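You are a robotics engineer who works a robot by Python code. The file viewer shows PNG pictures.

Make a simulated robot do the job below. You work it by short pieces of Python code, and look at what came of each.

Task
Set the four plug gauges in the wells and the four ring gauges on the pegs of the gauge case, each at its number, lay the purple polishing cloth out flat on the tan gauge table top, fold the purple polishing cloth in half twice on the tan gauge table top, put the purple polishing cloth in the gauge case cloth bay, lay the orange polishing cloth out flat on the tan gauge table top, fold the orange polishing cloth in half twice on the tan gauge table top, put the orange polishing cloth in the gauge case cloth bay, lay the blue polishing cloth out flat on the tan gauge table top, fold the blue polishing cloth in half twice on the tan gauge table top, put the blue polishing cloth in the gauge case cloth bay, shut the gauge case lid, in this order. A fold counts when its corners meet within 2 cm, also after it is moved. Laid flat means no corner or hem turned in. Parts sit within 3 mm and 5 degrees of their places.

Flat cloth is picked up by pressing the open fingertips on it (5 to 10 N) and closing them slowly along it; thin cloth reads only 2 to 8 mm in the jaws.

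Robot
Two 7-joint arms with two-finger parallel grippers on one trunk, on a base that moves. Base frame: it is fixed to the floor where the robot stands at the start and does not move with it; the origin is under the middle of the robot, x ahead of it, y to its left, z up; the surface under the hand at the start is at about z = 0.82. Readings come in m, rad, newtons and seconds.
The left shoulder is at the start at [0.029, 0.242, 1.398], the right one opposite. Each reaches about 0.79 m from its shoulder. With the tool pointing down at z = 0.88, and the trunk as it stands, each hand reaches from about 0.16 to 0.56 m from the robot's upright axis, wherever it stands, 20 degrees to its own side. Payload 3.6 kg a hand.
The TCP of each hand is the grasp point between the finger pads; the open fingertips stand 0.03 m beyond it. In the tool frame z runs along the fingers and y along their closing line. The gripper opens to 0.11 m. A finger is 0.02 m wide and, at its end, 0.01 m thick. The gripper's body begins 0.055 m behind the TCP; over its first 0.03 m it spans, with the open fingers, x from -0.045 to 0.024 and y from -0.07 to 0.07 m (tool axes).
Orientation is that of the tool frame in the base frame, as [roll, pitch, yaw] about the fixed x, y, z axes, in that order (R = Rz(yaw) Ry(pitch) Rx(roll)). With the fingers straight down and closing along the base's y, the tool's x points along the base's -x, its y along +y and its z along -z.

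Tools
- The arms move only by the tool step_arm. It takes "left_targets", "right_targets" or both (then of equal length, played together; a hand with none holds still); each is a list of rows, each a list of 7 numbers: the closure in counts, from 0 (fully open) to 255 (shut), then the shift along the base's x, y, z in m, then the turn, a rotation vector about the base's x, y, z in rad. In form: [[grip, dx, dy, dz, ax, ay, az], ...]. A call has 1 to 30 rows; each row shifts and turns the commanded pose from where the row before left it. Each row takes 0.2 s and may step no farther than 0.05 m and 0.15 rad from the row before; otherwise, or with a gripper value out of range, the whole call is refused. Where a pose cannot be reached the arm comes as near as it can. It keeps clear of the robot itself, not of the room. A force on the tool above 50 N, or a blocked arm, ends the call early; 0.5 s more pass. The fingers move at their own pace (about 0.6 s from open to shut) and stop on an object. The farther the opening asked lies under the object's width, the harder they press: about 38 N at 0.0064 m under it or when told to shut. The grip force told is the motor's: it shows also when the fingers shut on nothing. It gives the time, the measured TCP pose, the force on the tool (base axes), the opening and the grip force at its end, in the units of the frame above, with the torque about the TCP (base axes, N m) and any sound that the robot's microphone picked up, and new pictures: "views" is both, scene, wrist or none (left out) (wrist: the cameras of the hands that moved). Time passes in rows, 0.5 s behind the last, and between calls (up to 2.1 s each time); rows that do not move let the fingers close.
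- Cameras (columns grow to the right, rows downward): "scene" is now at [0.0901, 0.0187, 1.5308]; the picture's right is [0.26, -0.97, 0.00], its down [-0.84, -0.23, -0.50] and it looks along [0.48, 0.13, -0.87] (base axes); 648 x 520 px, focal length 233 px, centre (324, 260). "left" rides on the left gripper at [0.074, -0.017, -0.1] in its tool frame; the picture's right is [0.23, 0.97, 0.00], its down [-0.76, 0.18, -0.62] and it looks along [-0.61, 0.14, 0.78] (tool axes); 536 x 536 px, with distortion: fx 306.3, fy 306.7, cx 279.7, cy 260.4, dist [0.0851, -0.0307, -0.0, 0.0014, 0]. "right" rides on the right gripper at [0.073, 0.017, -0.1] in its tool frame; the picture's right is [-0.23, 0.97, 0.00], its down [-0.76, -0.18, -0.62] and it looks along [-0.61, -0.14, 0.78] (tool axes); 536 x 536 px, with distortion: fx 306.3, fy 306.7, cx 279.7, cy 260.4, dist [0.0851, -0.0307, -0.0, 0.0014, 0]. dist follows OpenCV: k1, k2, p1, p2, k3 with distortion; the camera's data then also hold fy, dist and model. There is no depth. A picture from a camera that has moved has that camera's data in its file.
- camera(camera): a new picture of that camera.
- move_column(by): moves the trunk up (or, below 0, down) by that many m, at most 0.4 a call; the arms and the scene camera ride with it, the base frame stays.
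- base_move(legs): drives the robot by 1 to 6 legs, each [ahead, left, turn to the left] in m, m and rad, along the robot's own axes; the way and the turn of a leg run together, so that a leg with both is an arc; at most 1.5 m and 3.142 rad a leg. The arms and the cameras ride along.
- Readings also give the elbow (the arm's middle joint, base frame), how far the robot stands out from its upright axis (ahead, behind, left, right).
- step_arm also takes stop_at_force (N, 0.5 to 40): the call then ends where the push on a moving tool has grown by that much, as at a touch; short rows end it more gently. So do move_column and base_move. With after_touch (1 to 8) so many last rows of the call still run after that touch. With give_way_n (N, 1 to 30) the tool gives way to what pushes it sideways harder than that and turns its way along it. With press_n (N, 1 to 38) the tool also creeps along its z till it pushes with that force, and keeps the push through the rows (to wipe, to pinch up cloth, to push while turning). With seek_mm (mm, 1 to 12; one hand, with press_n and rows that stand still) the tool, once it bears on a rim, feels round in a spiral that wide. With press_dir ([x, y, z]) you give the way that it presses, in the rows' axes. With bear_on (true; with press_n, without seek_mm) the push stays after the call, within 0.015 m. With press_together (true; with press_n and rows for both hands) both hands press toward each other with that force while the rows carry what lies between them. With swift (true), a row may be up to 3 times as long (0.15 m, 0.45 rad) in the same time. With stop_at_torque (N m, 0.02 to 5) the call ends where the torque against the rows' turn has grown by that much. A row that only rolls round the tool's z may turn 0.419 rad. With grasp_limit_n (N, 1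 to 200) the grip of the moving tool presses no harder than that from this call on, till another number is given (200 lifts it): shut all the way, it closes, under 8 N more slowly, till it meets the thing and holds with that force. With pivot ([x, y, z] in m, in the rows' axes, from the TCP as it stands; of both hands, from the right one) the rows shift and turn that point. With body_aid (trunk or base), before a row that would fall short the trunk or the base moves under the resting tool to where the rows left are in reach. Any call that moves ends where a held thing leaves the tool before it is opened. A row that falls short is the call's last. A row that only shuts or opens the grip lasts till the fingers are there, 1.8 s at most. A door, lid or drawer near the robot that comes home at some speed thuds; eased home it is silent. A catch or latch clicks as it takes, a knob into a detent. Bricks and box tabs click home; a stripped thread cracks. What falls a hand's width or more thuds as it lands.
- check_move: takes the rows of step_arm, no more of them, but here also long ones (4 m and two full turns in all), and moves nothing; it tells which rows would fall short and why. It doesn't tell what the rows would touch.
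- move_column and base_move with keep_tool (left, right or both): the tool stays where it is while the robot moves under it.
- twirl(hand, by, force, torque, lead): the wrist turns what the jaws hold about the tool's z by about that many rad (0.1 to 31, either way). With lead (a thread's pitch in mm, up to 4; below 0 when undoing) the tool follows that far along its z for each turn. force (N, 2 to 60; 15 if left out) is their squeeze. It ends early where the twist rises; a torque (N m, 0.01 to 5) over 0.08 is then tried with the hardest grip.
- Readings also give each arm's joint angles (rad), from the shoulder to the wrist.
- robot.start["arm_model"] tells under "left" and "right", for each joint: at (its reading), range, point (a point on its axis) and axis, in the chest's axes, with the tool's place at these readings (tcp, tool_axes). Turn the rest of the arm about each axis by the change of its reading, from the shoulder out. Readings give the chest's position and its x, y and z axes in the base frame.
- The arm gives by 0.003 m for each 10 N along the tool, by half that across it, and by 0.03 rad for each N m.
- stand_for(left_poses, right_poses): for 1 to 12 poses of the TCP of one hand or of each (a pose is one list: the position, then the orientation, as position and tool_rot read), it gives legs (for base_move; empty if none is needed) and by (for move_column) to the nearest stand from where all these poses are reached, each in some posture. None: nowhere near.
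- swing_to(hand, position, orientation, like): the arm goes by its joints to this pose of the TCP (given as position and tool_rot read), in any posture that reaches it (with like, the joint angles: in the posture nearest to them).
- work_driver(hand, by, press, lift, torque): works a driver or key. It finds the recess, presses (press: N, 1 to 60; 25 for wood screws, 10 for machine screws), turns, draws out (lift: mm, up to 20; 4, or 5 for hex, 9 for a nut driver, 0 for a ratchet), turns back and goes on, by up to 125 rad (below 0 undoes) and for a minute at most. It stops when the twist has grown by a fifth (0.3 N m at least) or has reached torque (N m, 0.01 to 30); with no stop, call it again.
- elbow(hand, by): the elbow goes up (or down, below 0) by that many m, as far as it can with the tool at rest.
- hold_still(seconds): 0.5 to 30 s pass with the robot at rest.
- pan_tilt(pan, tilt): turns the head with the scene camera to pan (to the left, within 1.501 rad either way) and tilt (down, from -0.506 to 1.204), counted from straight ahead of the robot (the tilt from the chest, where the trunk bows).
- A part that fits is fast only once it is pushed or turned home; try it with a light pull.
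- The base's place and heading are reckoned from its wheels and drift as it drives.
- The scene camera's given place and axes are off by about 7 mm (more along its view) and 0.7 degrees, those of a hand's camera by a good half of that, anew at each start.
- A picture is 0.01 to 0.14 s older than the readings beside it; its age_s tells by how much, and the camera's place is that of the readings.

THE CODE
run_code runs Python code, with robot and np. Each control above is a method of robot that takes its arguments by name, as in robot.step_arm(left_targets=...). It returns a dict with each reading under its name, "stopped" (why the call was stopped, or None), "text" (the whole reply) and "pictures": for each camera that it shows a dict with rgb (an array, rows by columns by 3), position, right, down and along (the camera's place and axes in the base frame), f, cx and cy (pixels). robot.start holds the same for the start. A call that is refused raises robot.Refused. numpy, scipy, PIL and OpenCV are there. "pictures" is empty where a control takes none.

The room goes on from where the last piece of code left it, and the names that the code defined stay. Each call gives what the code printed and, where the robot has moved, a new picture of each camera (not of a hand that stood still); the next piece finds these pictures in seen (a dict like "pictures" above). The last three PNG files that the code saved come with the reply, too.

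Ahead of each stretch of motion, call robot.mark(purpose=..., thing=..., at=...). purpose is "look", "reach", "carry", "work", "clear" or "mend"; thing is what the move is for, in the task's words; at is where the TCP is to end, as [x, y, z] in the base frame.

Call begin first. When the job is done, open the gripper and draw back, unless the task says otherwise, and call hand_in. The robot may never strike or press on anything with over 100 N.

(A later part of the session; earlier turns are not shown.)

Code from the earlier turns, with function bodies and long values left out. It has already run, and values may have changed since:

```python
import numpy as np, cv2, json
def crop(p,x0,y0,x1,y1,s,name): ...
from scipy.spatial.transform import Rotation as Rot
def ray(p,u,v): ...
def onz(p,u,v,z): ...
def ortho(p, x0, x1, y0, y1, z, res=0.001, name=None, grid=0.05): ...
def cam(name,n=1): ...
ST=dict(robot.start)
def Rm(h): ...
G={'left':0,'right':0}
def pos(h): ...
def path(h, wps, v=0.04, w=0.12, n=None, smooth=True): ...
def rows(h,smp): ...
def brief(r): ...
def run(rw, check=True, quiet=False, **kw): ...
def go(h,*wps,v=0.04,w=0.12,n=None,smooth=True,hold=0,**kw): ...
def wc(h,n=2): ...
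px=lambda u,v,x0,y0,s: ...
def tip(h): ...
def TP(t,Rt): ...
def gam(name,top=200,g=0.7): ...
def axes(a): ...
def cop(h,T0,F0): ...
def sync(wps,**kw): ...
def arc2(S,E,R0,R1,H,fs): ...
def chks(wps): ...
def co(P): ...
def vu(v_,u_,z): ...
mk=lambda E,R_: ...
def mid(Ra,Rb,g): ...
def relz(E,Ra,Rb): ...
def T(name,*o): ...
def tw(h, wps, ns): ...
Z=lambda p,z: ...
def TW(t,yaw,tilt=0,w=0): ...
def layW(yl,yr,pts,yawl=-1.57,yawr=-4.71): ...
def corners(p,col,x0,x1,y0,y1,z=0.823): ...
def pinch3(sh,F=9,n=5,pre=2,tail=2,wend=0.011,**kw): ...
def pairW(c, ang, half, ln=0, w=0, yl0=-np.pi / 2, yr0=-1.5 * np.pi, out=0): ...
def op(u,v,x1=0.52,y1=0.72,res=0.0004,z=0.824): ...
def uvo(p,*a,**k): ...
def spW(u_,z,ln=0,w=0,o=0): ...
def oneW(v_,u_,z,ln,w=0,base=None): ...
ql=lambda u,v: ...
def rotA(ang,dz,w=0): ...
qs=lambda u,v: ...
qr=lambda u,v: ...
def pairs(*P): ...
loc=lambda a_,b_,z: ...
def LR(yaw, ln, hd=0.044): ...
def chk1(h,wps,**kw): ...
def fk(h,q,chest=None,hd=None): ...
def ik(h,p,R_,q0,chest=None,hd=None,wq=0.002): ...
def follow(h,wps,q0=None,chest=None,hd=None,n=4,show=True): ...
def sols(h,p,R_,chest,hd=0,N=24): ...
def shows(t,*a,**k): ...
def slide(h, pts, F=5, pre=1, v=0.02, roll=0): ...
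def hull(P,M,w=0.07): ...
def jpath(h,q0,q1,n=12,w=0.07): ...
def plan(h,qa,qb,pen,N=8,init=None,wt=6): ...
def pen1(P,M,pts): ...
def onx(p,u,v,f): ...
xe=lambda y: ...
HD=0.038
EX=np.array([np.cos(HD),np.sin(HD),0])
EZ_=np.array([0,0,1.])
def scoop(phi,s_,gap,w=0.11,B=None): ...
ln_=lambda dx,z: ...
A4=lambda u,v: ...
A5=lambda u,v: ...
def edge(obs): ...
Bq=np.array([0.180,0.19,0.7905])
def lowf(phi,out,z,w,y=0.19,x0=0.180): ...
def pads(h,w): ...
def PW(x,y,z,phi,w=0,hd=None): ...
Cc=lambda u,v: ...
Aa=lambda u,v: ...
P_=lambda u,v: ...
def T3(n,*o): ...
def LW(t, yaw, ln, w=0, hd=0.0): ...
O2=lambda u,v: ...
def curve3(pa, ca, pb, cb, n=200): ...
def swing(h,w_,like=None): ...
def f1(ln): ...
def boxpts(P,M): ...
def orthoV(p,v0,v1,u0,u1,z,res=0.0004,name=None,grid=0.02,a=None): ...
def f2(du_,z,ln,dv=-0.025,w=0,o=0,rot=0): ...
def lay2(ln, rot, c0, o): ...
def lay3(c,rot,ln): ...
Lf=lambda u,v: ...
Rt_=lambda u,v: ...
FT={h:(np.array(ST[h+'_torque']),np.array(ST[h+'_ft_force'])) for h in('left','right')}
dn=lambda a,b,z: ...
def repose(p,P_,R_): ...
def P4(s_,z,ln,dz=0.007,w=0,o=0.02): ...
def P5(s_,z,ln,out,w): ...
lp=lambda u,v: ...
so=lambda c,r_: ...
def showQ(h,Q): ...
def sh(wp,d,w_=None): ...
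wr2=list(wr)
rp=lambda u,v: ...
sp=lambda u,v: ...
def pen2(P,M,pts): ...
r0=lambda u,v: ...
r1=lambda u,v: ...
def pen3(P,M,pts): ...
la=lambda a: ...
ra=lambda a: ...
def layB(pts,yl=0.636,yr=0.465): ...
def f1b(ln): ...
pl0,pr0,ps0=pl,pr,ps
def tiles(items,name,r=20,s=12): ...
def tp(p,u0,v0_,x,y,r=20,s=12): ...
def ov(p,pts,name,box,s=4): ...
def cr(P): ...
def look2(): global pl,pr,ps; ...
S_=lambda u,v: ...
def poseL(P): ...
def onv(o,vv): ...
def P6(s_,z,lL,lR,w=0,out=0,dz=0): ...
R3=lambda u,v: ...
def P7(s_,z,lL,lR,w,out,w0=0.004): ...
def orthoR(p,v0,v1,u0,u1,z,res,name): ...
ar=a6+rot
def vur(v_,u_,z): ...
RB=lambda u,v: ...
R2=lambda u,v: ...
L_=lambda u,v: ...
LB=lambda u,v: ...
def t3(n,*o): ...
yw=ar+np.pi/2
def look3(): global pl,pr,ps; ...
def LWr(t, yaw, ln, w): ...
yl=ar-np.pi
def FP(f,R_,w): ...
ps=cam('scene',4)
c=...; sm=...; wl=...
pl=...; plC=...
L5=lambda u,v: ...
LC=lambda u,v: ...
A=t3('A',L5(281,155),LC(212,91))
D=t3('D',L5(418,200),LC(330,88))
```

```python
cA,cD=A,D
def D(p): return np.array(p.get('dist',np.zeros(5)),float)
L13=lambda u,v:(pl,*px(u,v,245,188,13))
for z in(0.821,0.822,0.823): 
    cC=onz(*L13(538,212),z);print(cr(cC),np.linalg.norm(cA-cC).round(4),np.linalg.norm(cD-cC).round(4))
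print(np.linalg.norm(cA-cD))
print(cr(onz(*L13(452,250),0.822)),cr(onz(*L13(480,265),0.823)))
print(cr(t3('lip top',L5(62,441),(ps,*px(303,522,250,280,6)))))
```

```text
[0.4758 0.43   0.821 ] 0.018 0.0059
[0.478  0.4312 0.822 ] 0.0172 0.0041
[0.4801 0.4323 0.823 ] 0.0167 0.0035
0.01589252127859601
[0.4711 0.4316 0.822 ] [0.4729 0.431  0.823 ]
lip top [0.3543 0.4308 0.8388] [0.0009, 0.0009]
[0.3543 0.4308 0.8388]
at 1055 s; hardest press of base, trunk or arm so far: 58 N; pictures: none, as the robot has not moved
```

```python
ps=cam('scene',4)
crop(ps,400,380,648,500,4,'/tmp/a.png');crop(ps0,400,380,648,500,4,'/tmp/b.png')
print(HD,Bq,EX,EZ_)
for w_ in wr2: print(np.round(w_[0],3),np.round(w_[1].as_euler('xyz'),2),w_[2], np.round(w_[0]+w_[1].apply([0,0,.03]),3))
for u in(300,380,440,500,540):
    col=ps['rgb'][400:460,u].astype(float).sum(1);print(u,[int(x) for x in col[15:45]])
```

```text
0.038 [0.18   0.19   0.7905] [0.9993 0.038  0.    ] [0. 0. 1.]
[0.203 0.186 0.901] [-3.14  0.    0.02] 0.05 [0.203 0.186 0.871]
[0.253 0.14  0.91 ] [ 2.84 -0.03  0.17] 0.05 [0.255 0.131 0.881]
[0.281 0.107 0.919] [ 2.45 -0.06  0.36] 0.05857142857142857 [0.289 0.09  0.896]
[0.277 0.093 0.921] [ 2.02 -0.07  0.59] 0.06714285714285714 [0.293 0.071 0.908]
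[0.23  0.106 0.926] [ 1.75 -0.02  0.83] 0.07571428571428572 [0.252 0.086 0.921]
[0.164 0.13  0.919] [ 1.61 -0.    1.06] 0.07 [0.191 0.115 0.918]
[0.116 0.152 0.911] [ 1.44 -0.01  1.26] 0.075 [0.145 0.143 0.915]
[0.076 0.171 0.867] [ 1.41 -0.01  1.44] 0.09 [0.105 0.167 0.872]
[0.071 0.189 0.795] [1.39 0.   1.61] 0.11 [0.1  0.19 0.8 ]
300 [454, 451, 448, 451, 451, 446, 444, 443, 443, 446, 446, 446, 445, 444, 441, 440, 439, 437, 438, 427, 315, 115, 172, 217, 199, 191, 183, 187, 188, 193]
380 [409, 411, 411, 411, 409, 407, 411, 414, 415, 409, 408, 408, 403, 406, 414, 334, 110, 151, 156, 155, 153, 154, 156, 159, 158, 160, 160, 160, 153, 141]
440 [308, 310, 318, 317, 317, 320, 319, 322, 317, 322, 332, 303, 186, 212, 190, 156, 164, 167, 167, 164, 153, 152, 152, 158, 155, 156, 159, 161, 159, 159]
500 [378, 379, 376, 384, 388, 390, 399, 407, 314, 312, 361, 46, 66, 79, 80, 84, 82, 82, 79, 91, 73, 149, 110, 103, 104, 109, 101, 96, 94, 101]
540 [385, 388, 391, 393, 397, 380, 381, 298, 268, 16, 85, 95, 90, 87, 82, 76, 76, 84, 90, 85, 82, 94, 134, 110, 113, 114, 112, 111, 111, 109]
at 1055 s; hardest press of base, trunk or arm so far: 58 N; pictures: a.png, b.png
```

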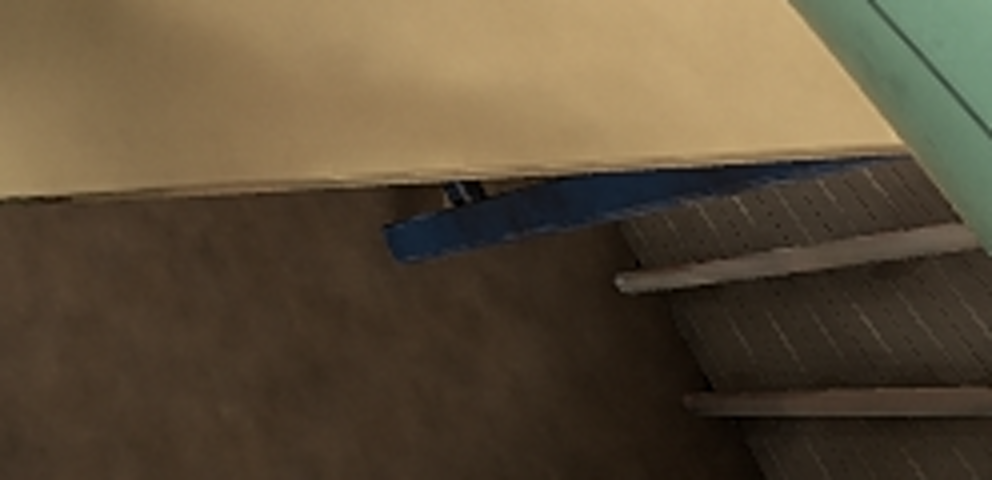

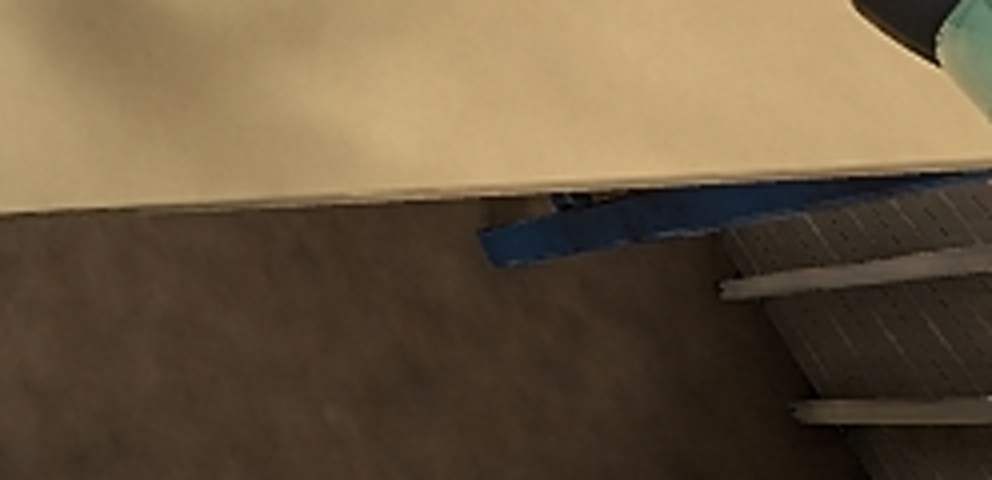

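```python
yL=ar-np.pi/2
wl=[TW(vur(0.465,0.455,0.865),yl+0.6,0.35,0.05),TW(vur(0.39,0.435,0.865),yL-0.1,0.03,0.004),TW(vur(0.36,0.421,0.848),yL,0,0.0),TW(vur(0.359,0.42,0.829),yL,0,0.0)]
S={'left':tw('left',wl,(4,6,2,2))};c=chks(S);print(c)
if 'every' in c:
    robot.mark(purpose='work',thing='blue polishing cloth',at=[float(x) for x in wl[-1][0]])
    r=sync(S,quiet=True)
    r=run({'left':[[G['left'],0,0,0,0,0,0]]*3},press_n=7)
    print(cr(tip('left')))
    pl=wc('left',4);ps=cam('scene',4)
    crop(pl,160,130,480,330,3,'/tmp/a.png');gam('/tmp/a.png',200,0.7)
```

```text
every row is in reach
Traceback (most recent call last):
  File "code502", line 6, in <module>
    r=sync(S,quiet=True)
  File "code145", line 2, in sync
    return run({h:rows(h,[(np.array(p,float),R_,cnt(w_)) for p,R_,w_ in x]) for h,x in wps.items()},**kw)
  File "code15", line 42, in run
    r=upd(robot.step_arm(**{h+'_targets':x[i:i+30] for h,x in rw.items()},**kw))
          ~~~~~~~~~~~~~~^^^^^^^^^^^^^^^^^^^^^^^^^^^^^^^^^^^^^^^^^^^^^^^^^^^^^^^
Refused: row 5 steps farther than a row can; nothing moved
at 1055 s; hardest press of base, trunk or arm so far: 58 N; pictures: scene
```

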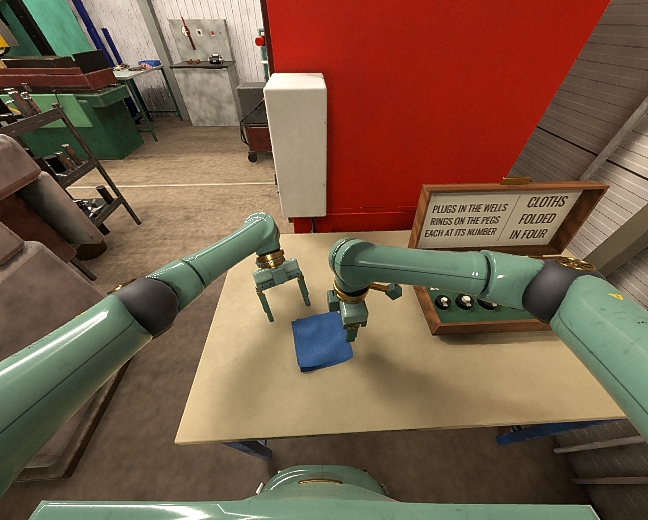

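```python
S={'left':tw('left',wl,(4,7,2,2))}
r=sync(S,quiet=True)
r=run({'left':[[G['left'],0,0,0,0,0,0]]*3},press_n=7)
print(cr(tip('left')))
pl=wc('left',4);ps=cam('scene',4)
crop(pl,160,130,480,330,3,'/tmp/a.png');gam('/tmp/a.png',200,0.7)
```

```text
t 1059.0
 left p [0.3, 0.4654, 0.8553] rot [-3.14, -0.007, 1.708] F [0.1, 1.1, 8.3] w 0.0000 gf 29.6 elbow [0.27 0.75 1.05] q [ 1.1  0.4 -1.5  2.   1.7 -2.   0.8]
 right p [0.3805, 0.3662, 0.8913] rot [3.138, -0.002, -1.434] F [-0.2, -0.3, 0.1] w 0.0692 gf 0.0 elbow [0.3  0.09 1.11] q [ 1.3  0.4 -1.6  1.8  1.8 -1.8  0.2]
 >> left joints allow a turn about the tool's z of: [3.665, -2.269]
[0.3603 0.4206 0.8253]
at 1059 s; hardest press of base, trunk or arm so far: 58 N; pictures: scene, left, a.png
```

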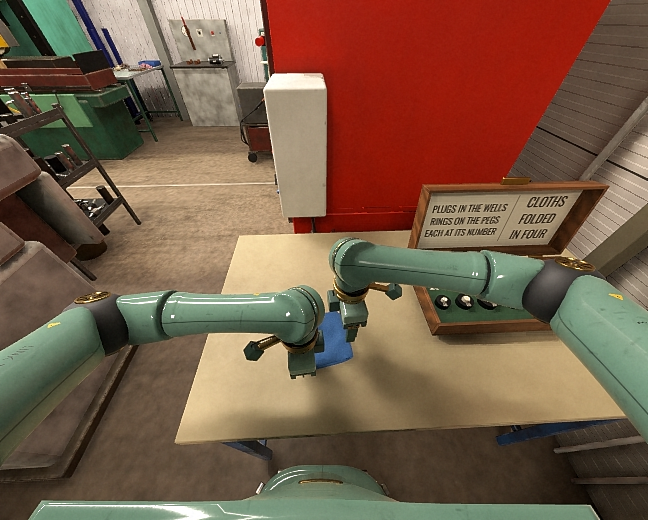

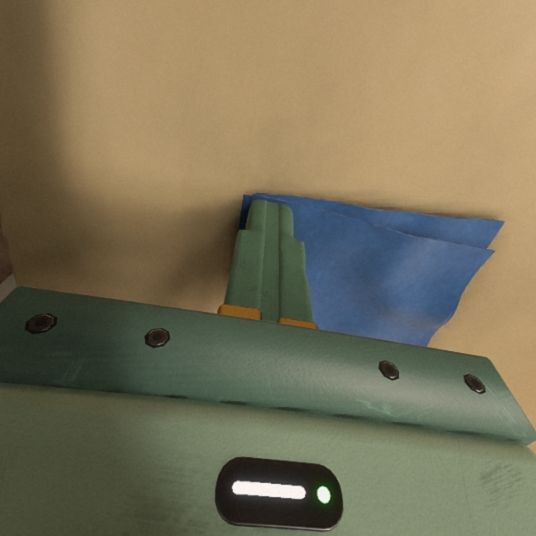

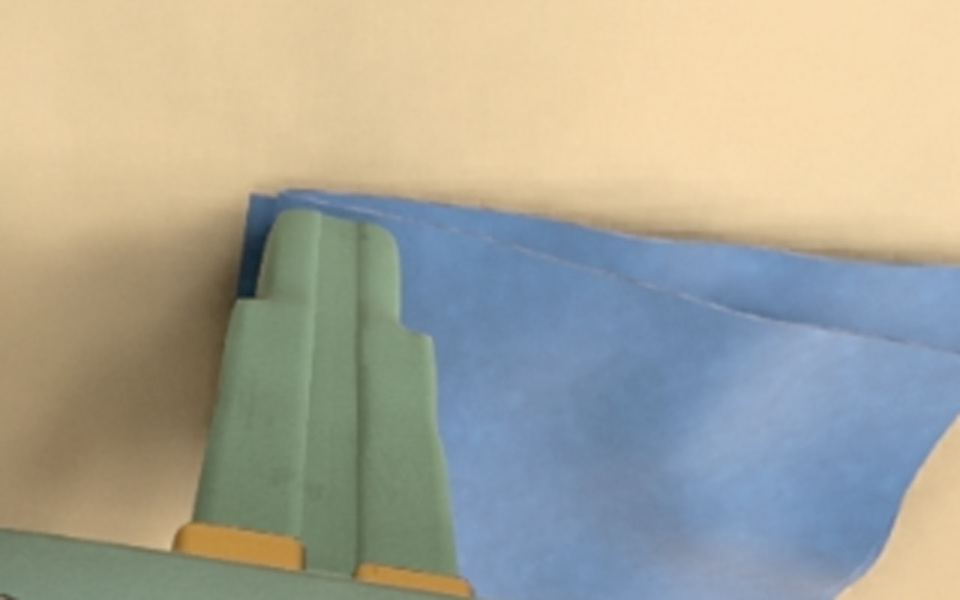

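```python
hs=ar+0.06
tl=tip('left')
wl=[TW(tl+[0,0,0.025],yL,0,0.01),TW(tl+[0,0.06,0.05],yL,0,0.06),TW(tl+[0.02,0.11,0.06],yL,0,0.08)]
wr=[TW(vur(0.426,0.32,0.862),yw,0,0.065),TW(vur(0.421,0.36,0.862),hs+np.pi/2,0,0.055),TW(vur(0.418,0.374,0.852),hs+np.pi/2,0,0.05)]
S={'left':tw('left',wl,(2,3,3)),'right':tw('right',wr,(2,3,3))};c=chks(S);print(c)
if 'every' in c:
    robot.mark(purpose='reach',thing='blue polishing cloth',at=[float(x) for x in vur(0.418,0.374,0.856)])
    r=sync(S)
    FT['right']=(np.array(ST['right_torque']),np.array(ST['right_ft_force']))
    pl=wc('left',4);pr=wc('right',4);ps=cam('scene',4)
    crop(pl,160,200,400,340,4,'/tmp/a.png');gam('/tmp/a.png',200,0.7)
    crop(ps,250,280,390,420,6,'/tmp/c.png')
    orthoR(pr,0.32,0.50,0.28,0.48,0.824,0.0002,'/tmp/b.png');gam('/tmp/b.png',220,0.8)
```

```text
every row is in reach
t 1061.7
 left p [0.3198, 0.5754, 0.9126] rot [3.141, 0.003, 1.71] F [-0.6, 0.3, 0.1] w 0.0801 gf 0.0 elbow [0.24 0.86 1.1 ] q [ 1.2  0.7 -1.4  2.2  1.8 -2.   0.6]
 right p [0.3639, 0.4268, 0.8813] rot [3.139, 0.002, -1.374] F [-0.4, -0.3, -0.1] w 0.0491 gf 0.1 elbow [0.31 0.14 1.1 ] q [ 1.3  0.2 -1.6  1.7  1.8 -1.8  0.3]
 >> left joints allow a turn about the tool's z of: [3.84, -2.443]
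 >> right joints allow a turn about the tool's z of: [2.793, -3.316]
at 1062 s; hardest press of base, trunk or arm so far: 58 N; pictures: scene, right, left, a.png, c.png, b.png
```

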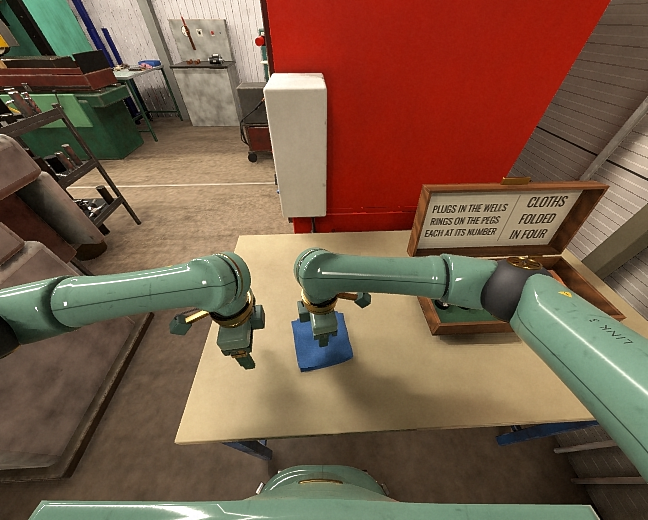

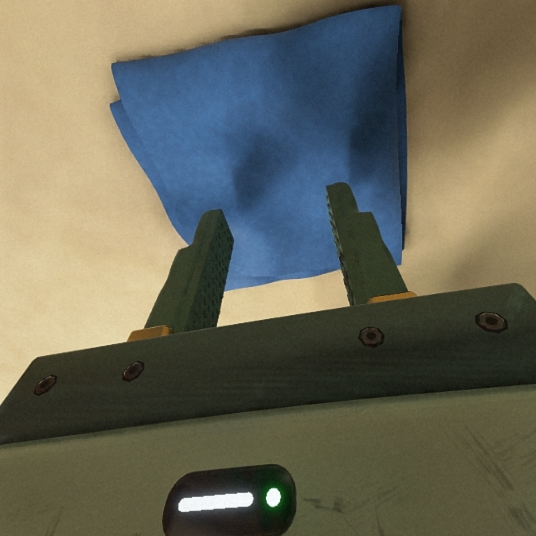

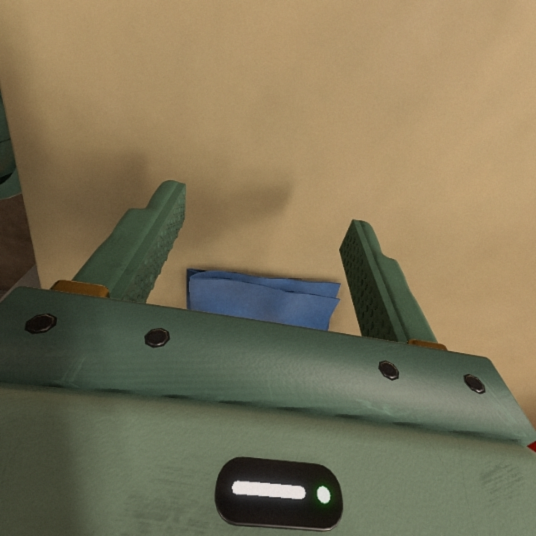

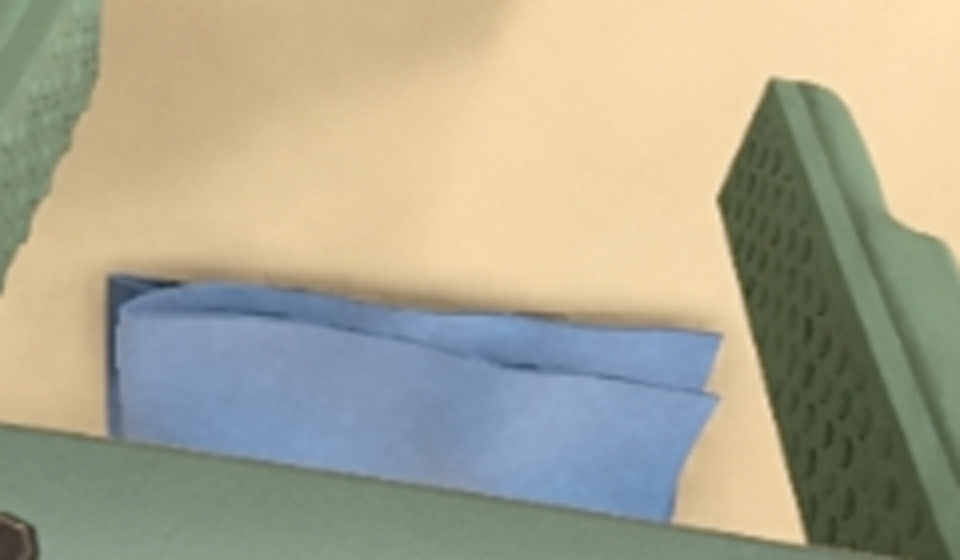

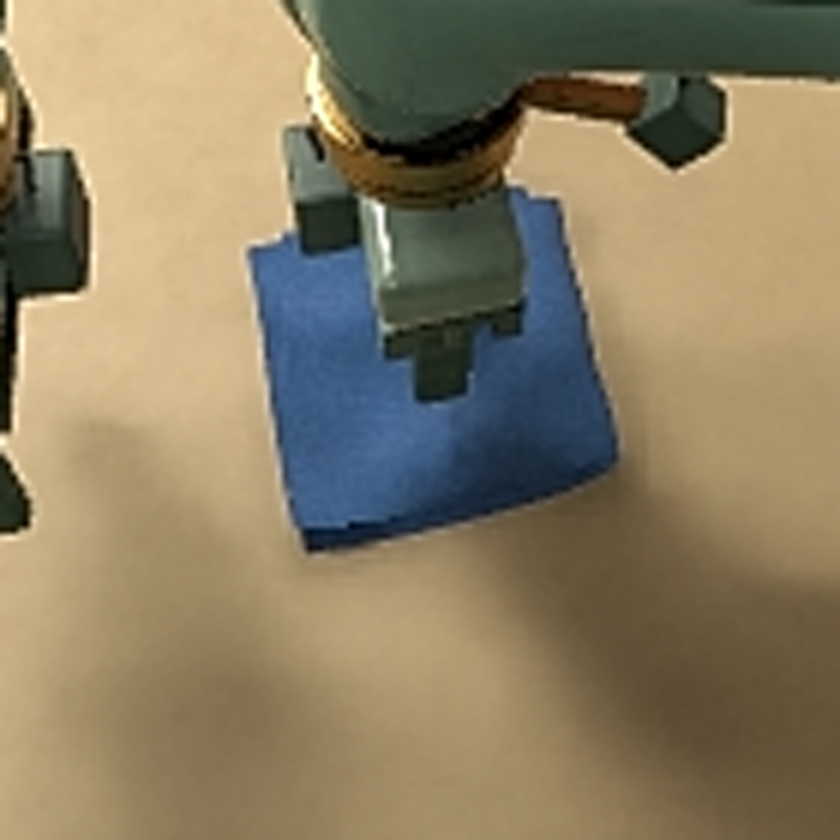

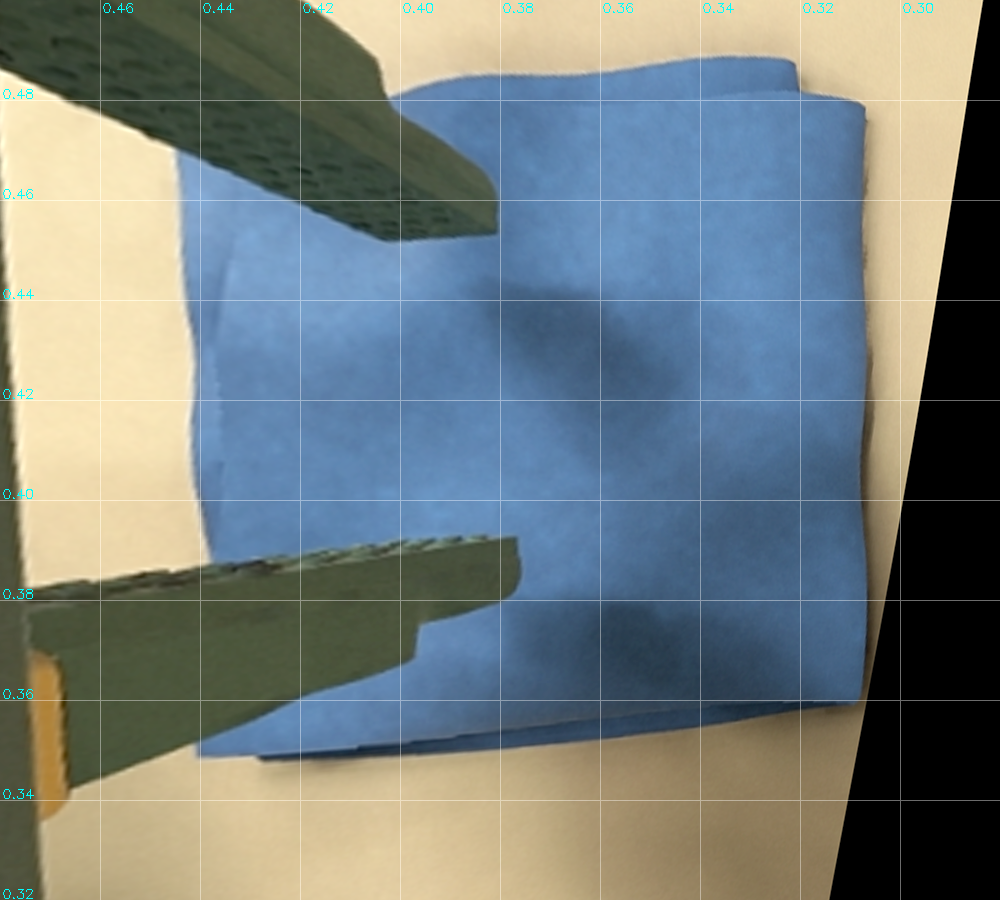

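```python
for u,v in((300,435.3),(380,430.4),(440,426.4),(500,425.3)): print(onz(ps,u,v,0.79))
wr=[TW(vur(0.402,0.374,0.84),hs+np.pi/2,0,0.035),TW(vur(0.400,0.374,0.8285),hs+np.pi/2,0,0.035)]
robot.mark(purpose='reach',thing='blue polishing cloth',at=[float(x) for x in wr[-1][0]])
r=sync({'right':tw('right',wr,(2,2))},quiet=True)
r=run({'right':[[G['right'],0,0,0,0,0,0]]*2},press_n=5)
print(tip('right'),cop('right',*FT['right']))
pts=[(0.322,0.375,.13),(0.29,0.305,.45),(0.26,0.20,.98),(0.238,0.105,1.36),(0.2046,0.070,1.42)]
z=pos('right')[2];R0=Rm('right');wps=[]
for x,y,a in pts:
    R_=Rot.from_euler('z',a)*R0;p=TP((x,y,0),R_);p[2]=z;wps.append((p,R_,None))
sm=path('right',wps,0.02,0.1,None,True);print(len(sm),robot.check_move(right_targets=rows('right',sm)[:30])['text'])
pl=wc('left',4);crop(pl,160,200,400,340,4,'/tmp/a.png');gam('/tmp/a.png',200,0.7)
```

```text
[0.1789 0.4701 0.79  ]
[0.1863 0.3104 0.79  ]
[0.1925 0.1878 0.79  ]
[0.194  0.0655 0.79  ]
t 1063.6
 left p [0.3197, 0.5754, 0.9126] rot [3.141, 0.003, 1.71] F [-0.6, 0.3, 0.0] w 0.0801 gf 0.0 elbow [0.24 0.86 1.1 ] q [ 1.2  0.7 -1.4  2.2  1.8 -2.   0.6]
 right p [0.3451, 0.4253, 0.8559] rot [-3.136, 0.0, -1.375] F [0.3, -0.3, 1.5] w 0.0351 gf 0.1 elbow [0.3  0.14 1.08] q [ 1.3  0.2 -1.6  1.7  1.7 -1.8  0.3]
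 >> right joints allow a turn about the tool's z of: [2.793, -3.316]
[0.3453 0.4253 0.8259] (array([-0.0013,  0.0389]), array([ 0.1, -0.7, -1.6]))
21 every row is in reach
at 1064 s; hardest press of base, trunk or arm so far: 58 N; pictures: scene, right, a.png
```

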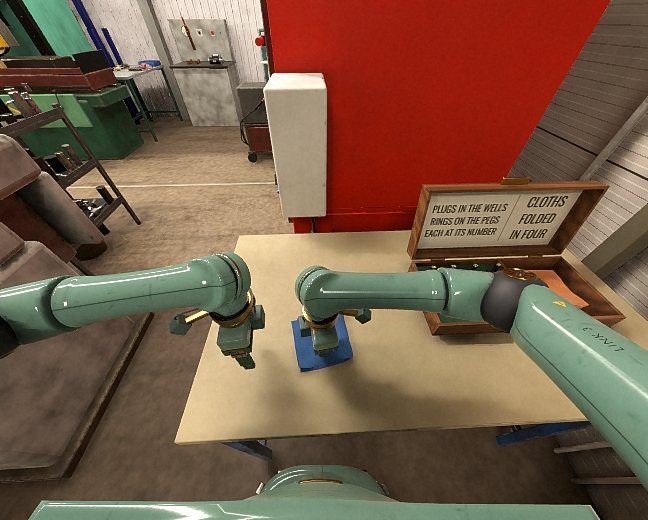

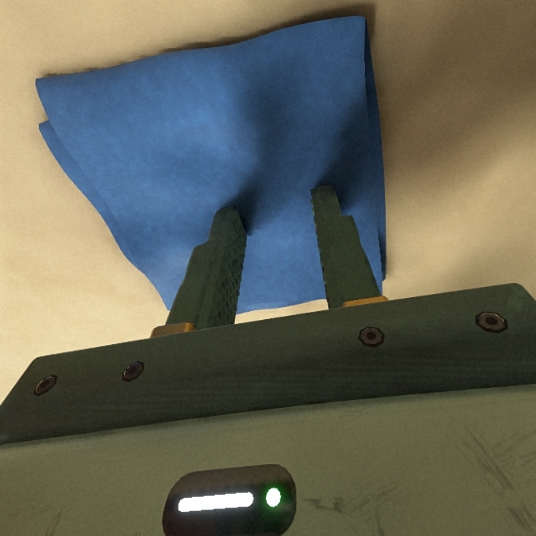

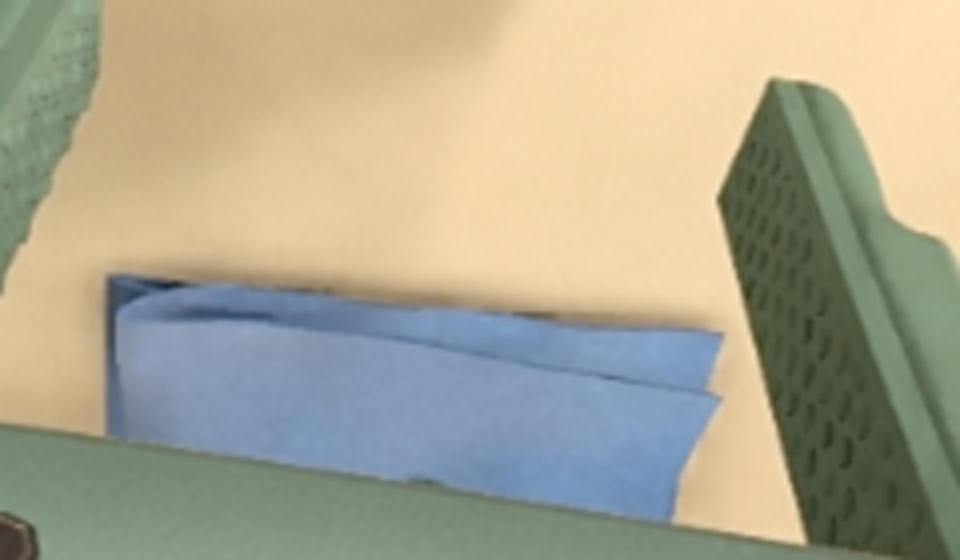

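```python
pts=[(0.322,0.375,.13),(0.29,0.305,.45),(0.26,0.20,.98),(0.24,0.105,1.36),(0.208,0.070,1.42)]
robot.mark(purpose='carry',thing='blue polishing cloth',at=[0.208,0.070,0.856])
r=slide('right',pts,F=5,pre=2);brief(r)
print(tip('right'))
pr=wc('right',4);ps=cam('scene',4)
ortho(pr,0.12,0.32,-0.02,0.20,0.822,0.00025,'/tmp/a.png',0.02);gam('/tmp/a.png',200,0.7)
crop(ps,420,360,600,480,5,'/tmp/b.png')
```

```text
t 1068.8
 left p [0.3196, 0.5756, 0.9126] rot [3.141, 0.003, 1.71] F [-0.4, 0.1, -0.3] w 0.0801 gf 0.1 elbow [0.24 0.86 1.1 ] q [ 1.2  0.7 -1.4  2.2  1.8 -2.   0.6]
 right p [0.2086, 0.0708, 0.8539] rot [-3.138, -0.002, 0.044] F [1.3, 0.9, 6.8] w 0.0351 gf 0.1 elbow [ 0.05 -0.13  1.18] q [ 1.1  1.5 -1.7  2.4  1.4 -1.3 -1.8]
 >> right joints allow a turn about the tool's z of: [4.712, -1.047]
[0.2087 0.0709 0.8239]
at 1070 s; hardest press of base, trunk or arm so far: 58 N; pictures: scene, right, a.png, b.png
```

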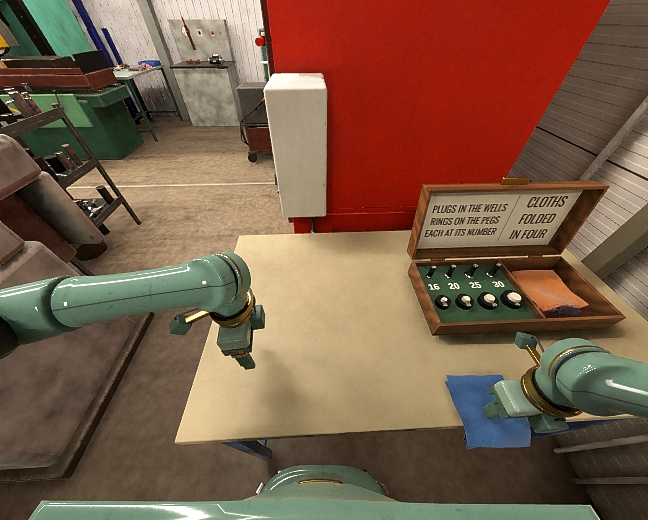

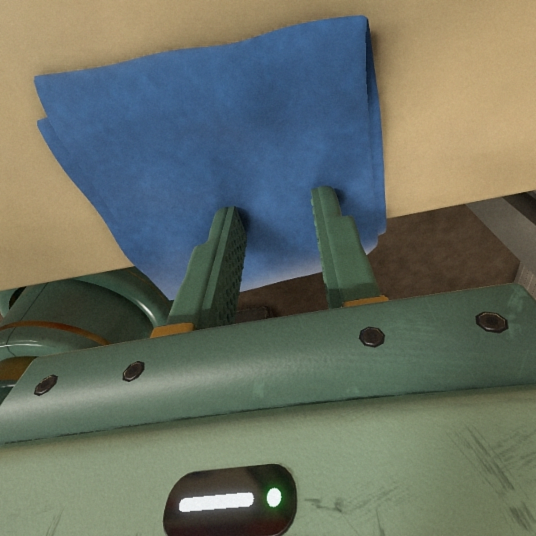

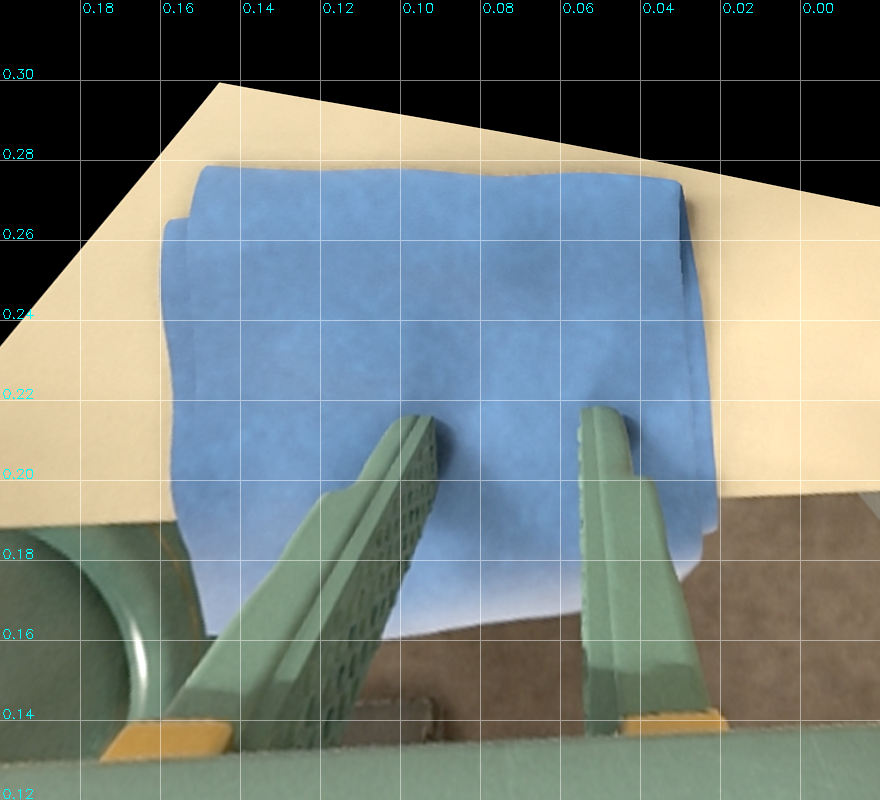

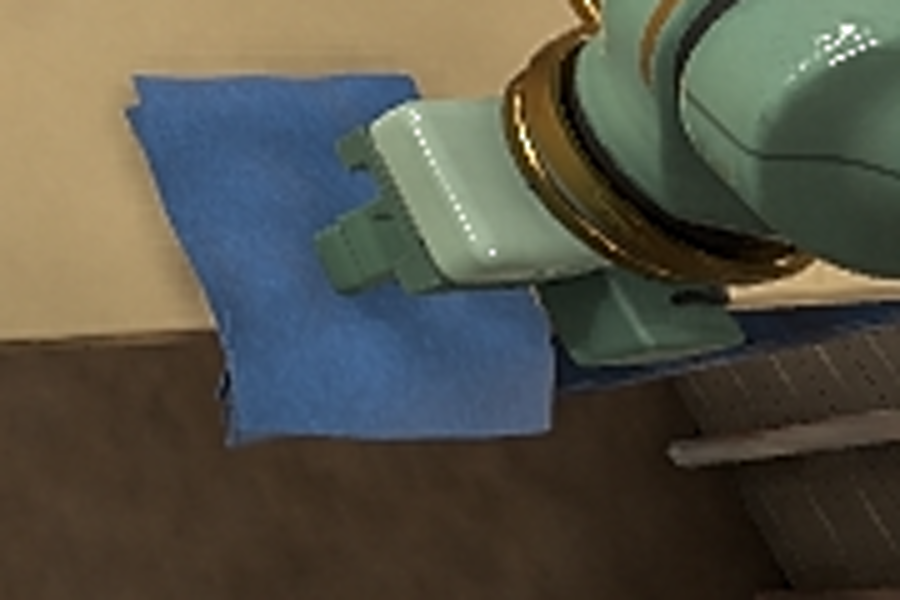

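```python
Bq=np.array([0.191,0.090,0.7905])
p0=pos('right');R0=Rm('right')
wr3=[(p0+[0,0,0.047],R0,0.05)]
for i,(p,R_,w_) in enumerate(wr2[1:]):
    sx=0.005+0.006*i/7;wr3.append((np.array(p)+[sx,-0.112+0.012*i/7,0],R_,w_))
sm=path('right',wr3,0.04,0.13);rw=rows('right',sm);print(len(rw),robot.check_move(right_targets=rw[:30])['text'])
```

```text
23 every row is in reach
at 1070 s; hardest press of base, trunk or arm so far: 58 N; pictures: scene
```

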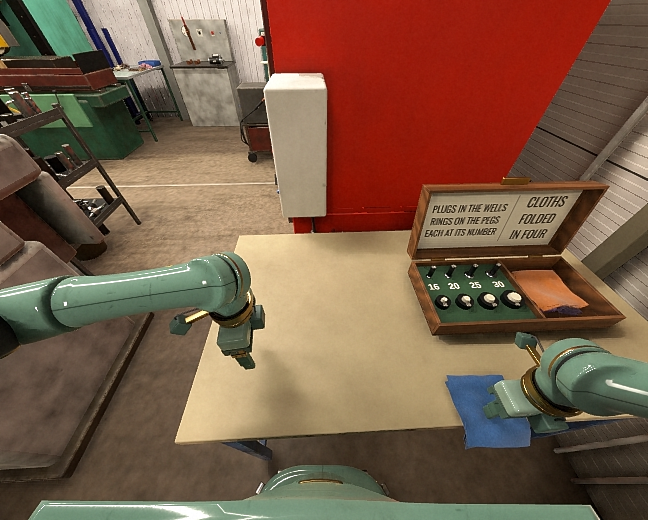

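```python
q=follow('right',wr3+[scoop(0,-0.04,.018),scoop(0,0.032,.014),scoop(.55,.022,.002),scoop(.66,.003,.002)])
robot.mark(purpose='reach',thing='blue polishing cloth',at=[float(x) for x in scoop(0,0.032,.014)[0]])
r=run({'right':rw})
print(tip('right'))
pr=wc('right',4);ps=cam('scene',4)
crop(ps,420,360,600,480,5,'/tmp/b.png')
```

```text
[ 1.1   1.6  -1.53  2.47  1.54 -1.45 -1.82] 0.0004 elbow [ 0.03 -0.13  1.2 ]
    [ 1.13  1.48 -1.48  2.39  1.51 -1.8  -1.74] 0.0002 elbow [ 0.07 -0.13  1.18]
    [ 1.1   1.39 -1.56  2.39  1.25 -2.12 -1.63] 0.0001 elbow [ 0.09 -0.12  1.16]
    [ 0.89  1.33 -1.66  2.4   0.81 -2.43 -1.47] 0.0001 elbow [ 0.08 -0.11  1.13]
    [ 0.09  1.31 -1.18  2.41  0.13 -2.44 -1.65] 0.0002 elbow [ 0.02 -0.11  1.11]
    [-0.49  1.25 -0.91  2.33 -0.54 -2.27 -1.73] 0.0001 elbow [-0.04 -0.11  1.1 ]
    [-0.64  1.15 -0.91  2.13 -0.94 -2.25 -1.63] 0.0 elbow [-0.07 -0.09  1.09]
    [-0.62  1.05 -1.    1.88 -1.16 -2.2  -1.52] 0.0 elbow [-0.09 -0.08  1.07]
    [-0.49  0.87 -1.03  1.51 -1.38 -2.08 -1.4 ] 0.0 elbow [-0.1  -0.04  1.02]
    [-0.45  1.1  -1.11  1.86 -1.27 -1.86 -1.68] 0.0 elbow [-0.06 -0.08  1.07]
    [-0.28  1.13 -1.11  1.92 -1.22 -1.68 -1.8 ] 0.0 elbow [-0.04 -0.09  1.06]
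    [-0.14  1.42 -1.15  2.33 -0.68 -1.28 -2.28] 0.0001 elbow [ 0.01 -0.12  1.14]
    [-0.06  1.49 -1.23  2.42 -0.54 -1.26 -2.35] 0.0002 elbow [ 0.01 -0.13  1.16]
t 1075.1
 left p [0.3195, 0.5753, 0.9128] rot [3.14, 0.003, 1.71] F [0.0, -0.2, -0.1] w 0.0801 gf 0.1 elbow [0.24 0.86 1.1 ] q [ 1.2  0.7 -1.4  2.2  1.8 -2.   0.6]
 right p [0.0814, 0.0878, 0.793] rot [1.388, -0.002, 1.613] F [-0.1, -0.4, 0.0] w 0.1100 gf 0.2 elbow [-0.03 -0.05  1.01] q [-0.1  0.9 -1.6  1.5 -0.8 -2.5 -1.2]
 >> right joints allow a turn about the tool's z of: [4.363, -1.92]
[0.1109 0.089  0.7985]
at 1075 s; hardest press of base, trunk or arm so far: 58 N; pictures: scene, right, b.png
```

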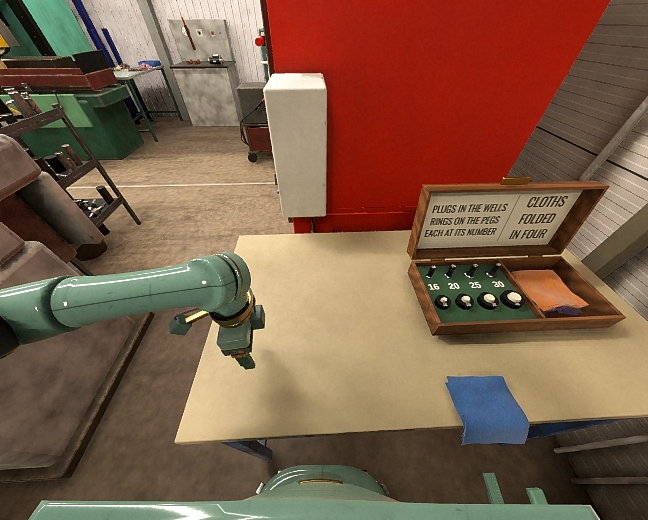

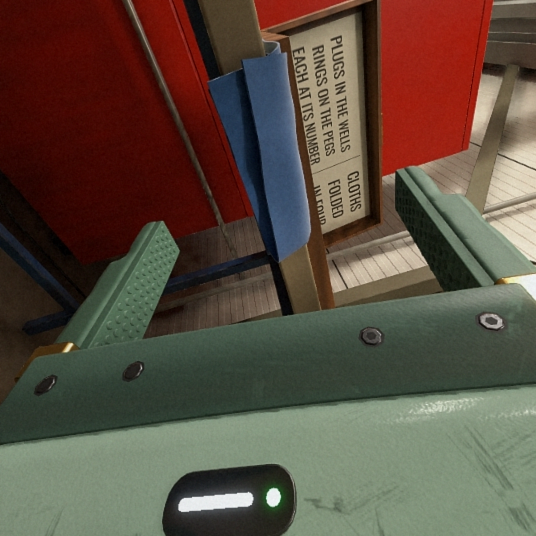

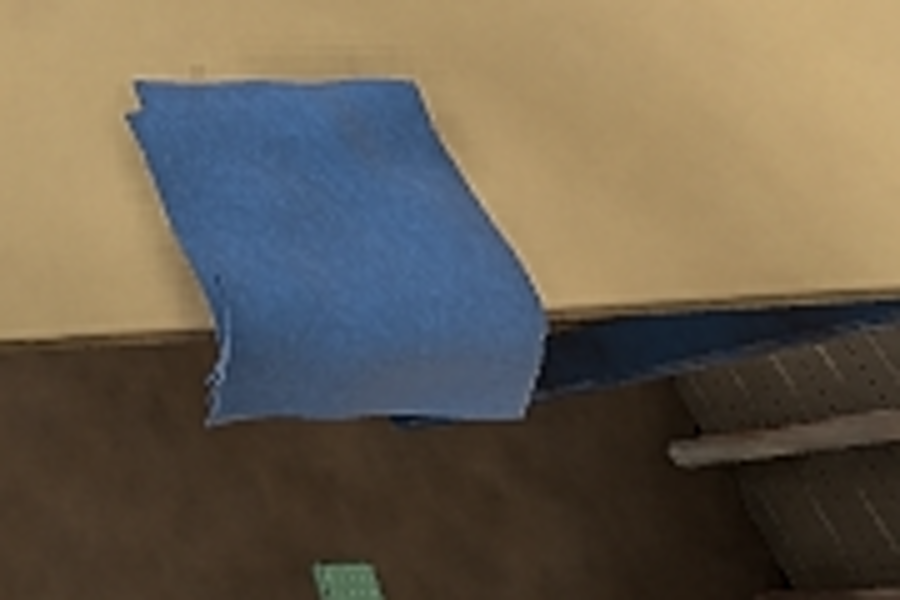

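```python
crop(pr,190,30,340,280,4,'/tmp/a.png');gam('/tmp/a.png',160,0.7)
R2=lambda u,v:(pr,*px(u,v,190,30,4));S_=lambda u,v:(ps,*px(u,v,420,360,5))
T3('A',(pr,209,80),S_(206,428));T3('lip',(pr,279,262),S_(524,418))
def onx(o,x):
    O,d=ray(*o);return O+d*(x-O[0])/d[0]
def ony(o,y):
    O,d=ray(*o);return O+d*(y-O[1])/d[1]
for q in[(209,80),(225,130),(240,175),(255,215),(268,250),(279,262)]: print(q,onx((pr,*q),0.165).round(4))
for nm,q in(('slab bottom',(202,15)),('slab bottom',(287,300)),('slab top',(252,10)),('slab top',(318,300))): print(nm,onx((pr,*q),0.191).round(4))
```

```text
A [0.1629 0.1502 0.7837] [0.0043, 0.0043]
lip [0.1631 0.0299 0.7909] [0.0036, 0.0036]
(209, 80) [0.165  0.1461 0.7854]
(225, 130) [0.165  0.122  0.7851]
(240, 175) [0.165  0.0957 0.7852]
(255, 215) [0.165  0.0672 0.7863]
(268, 250) [0.165  0.0377 0.7874]
(279, 262) [0.165  0.0246 0.7925]
slab bottom [0.191  0.1721 0.7916]
slab bottom [ 0.191  -0.0381  0.7893]
slab top [0.191  0.1681 0.8178]
slab top [ 0.191  -0.0497  0.8176]
at 1075 s; hardest press of base, trunk or arm so far: 58 N; pictures: a.png
```

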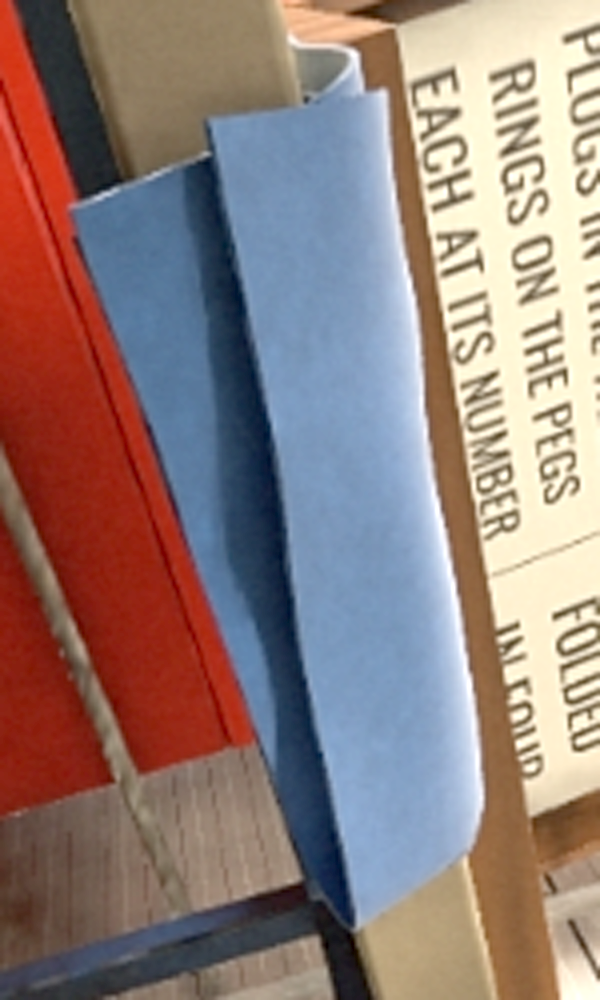

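```python
r=go('right',scoop(0,-0.04,.018),scoop(0,0.032,.014),v=0.025,quiet=True)
print(tip('right'),ST['right_ft_force'])
r=go('right',scoop(.15,.034,.003),scoop(.55,.022,.002),scoop(.66,.003,.002),stop_at_force=8)
print(tip('right'))
pr=wc('right',4);ps=cam('scene',4)
crop(ps,420,360,600,480,5,'/tmp/b.png');crop(pr,120,60,400,340,3,'/tmp/a.png');gam('/tmp/a.png',180,0.7)
```

```text
[0.2226 0.0906 0.8308] [-0.1, -0.4, -0.2]
t 1079.2
 left p [0.3196, 0.5752, 0.9126] rot [3.141, 0.003, 1.71] F [-0.1, -0.2, -0.2] w 0.0801 gf 0.1 elbow [0.24 0.86 1.1 ] q [ 1.2  0.7 -1.4  2.2  1.8 -2.   0.6]
 right p [0.2023, 0.0913, 0.849] rot [2.227, 0.0, 1.609] F [-0.2, -0.4, 0.3] w 0.1100 gf 0.2 elbow [ 0.03 -0.13  1.16] q [ 0.6  1.5 -1.9  2.4 -0.5 -1.3 -2.3]
 >> right joints allow a turn about the tool's z of: [5.236, -0.698]
[0.2261 0.0922 0.8307]
at 1079 s; hardest press of base, trunk or arm so far: 58 N; pictures: scene, right, b.png, a.png
```

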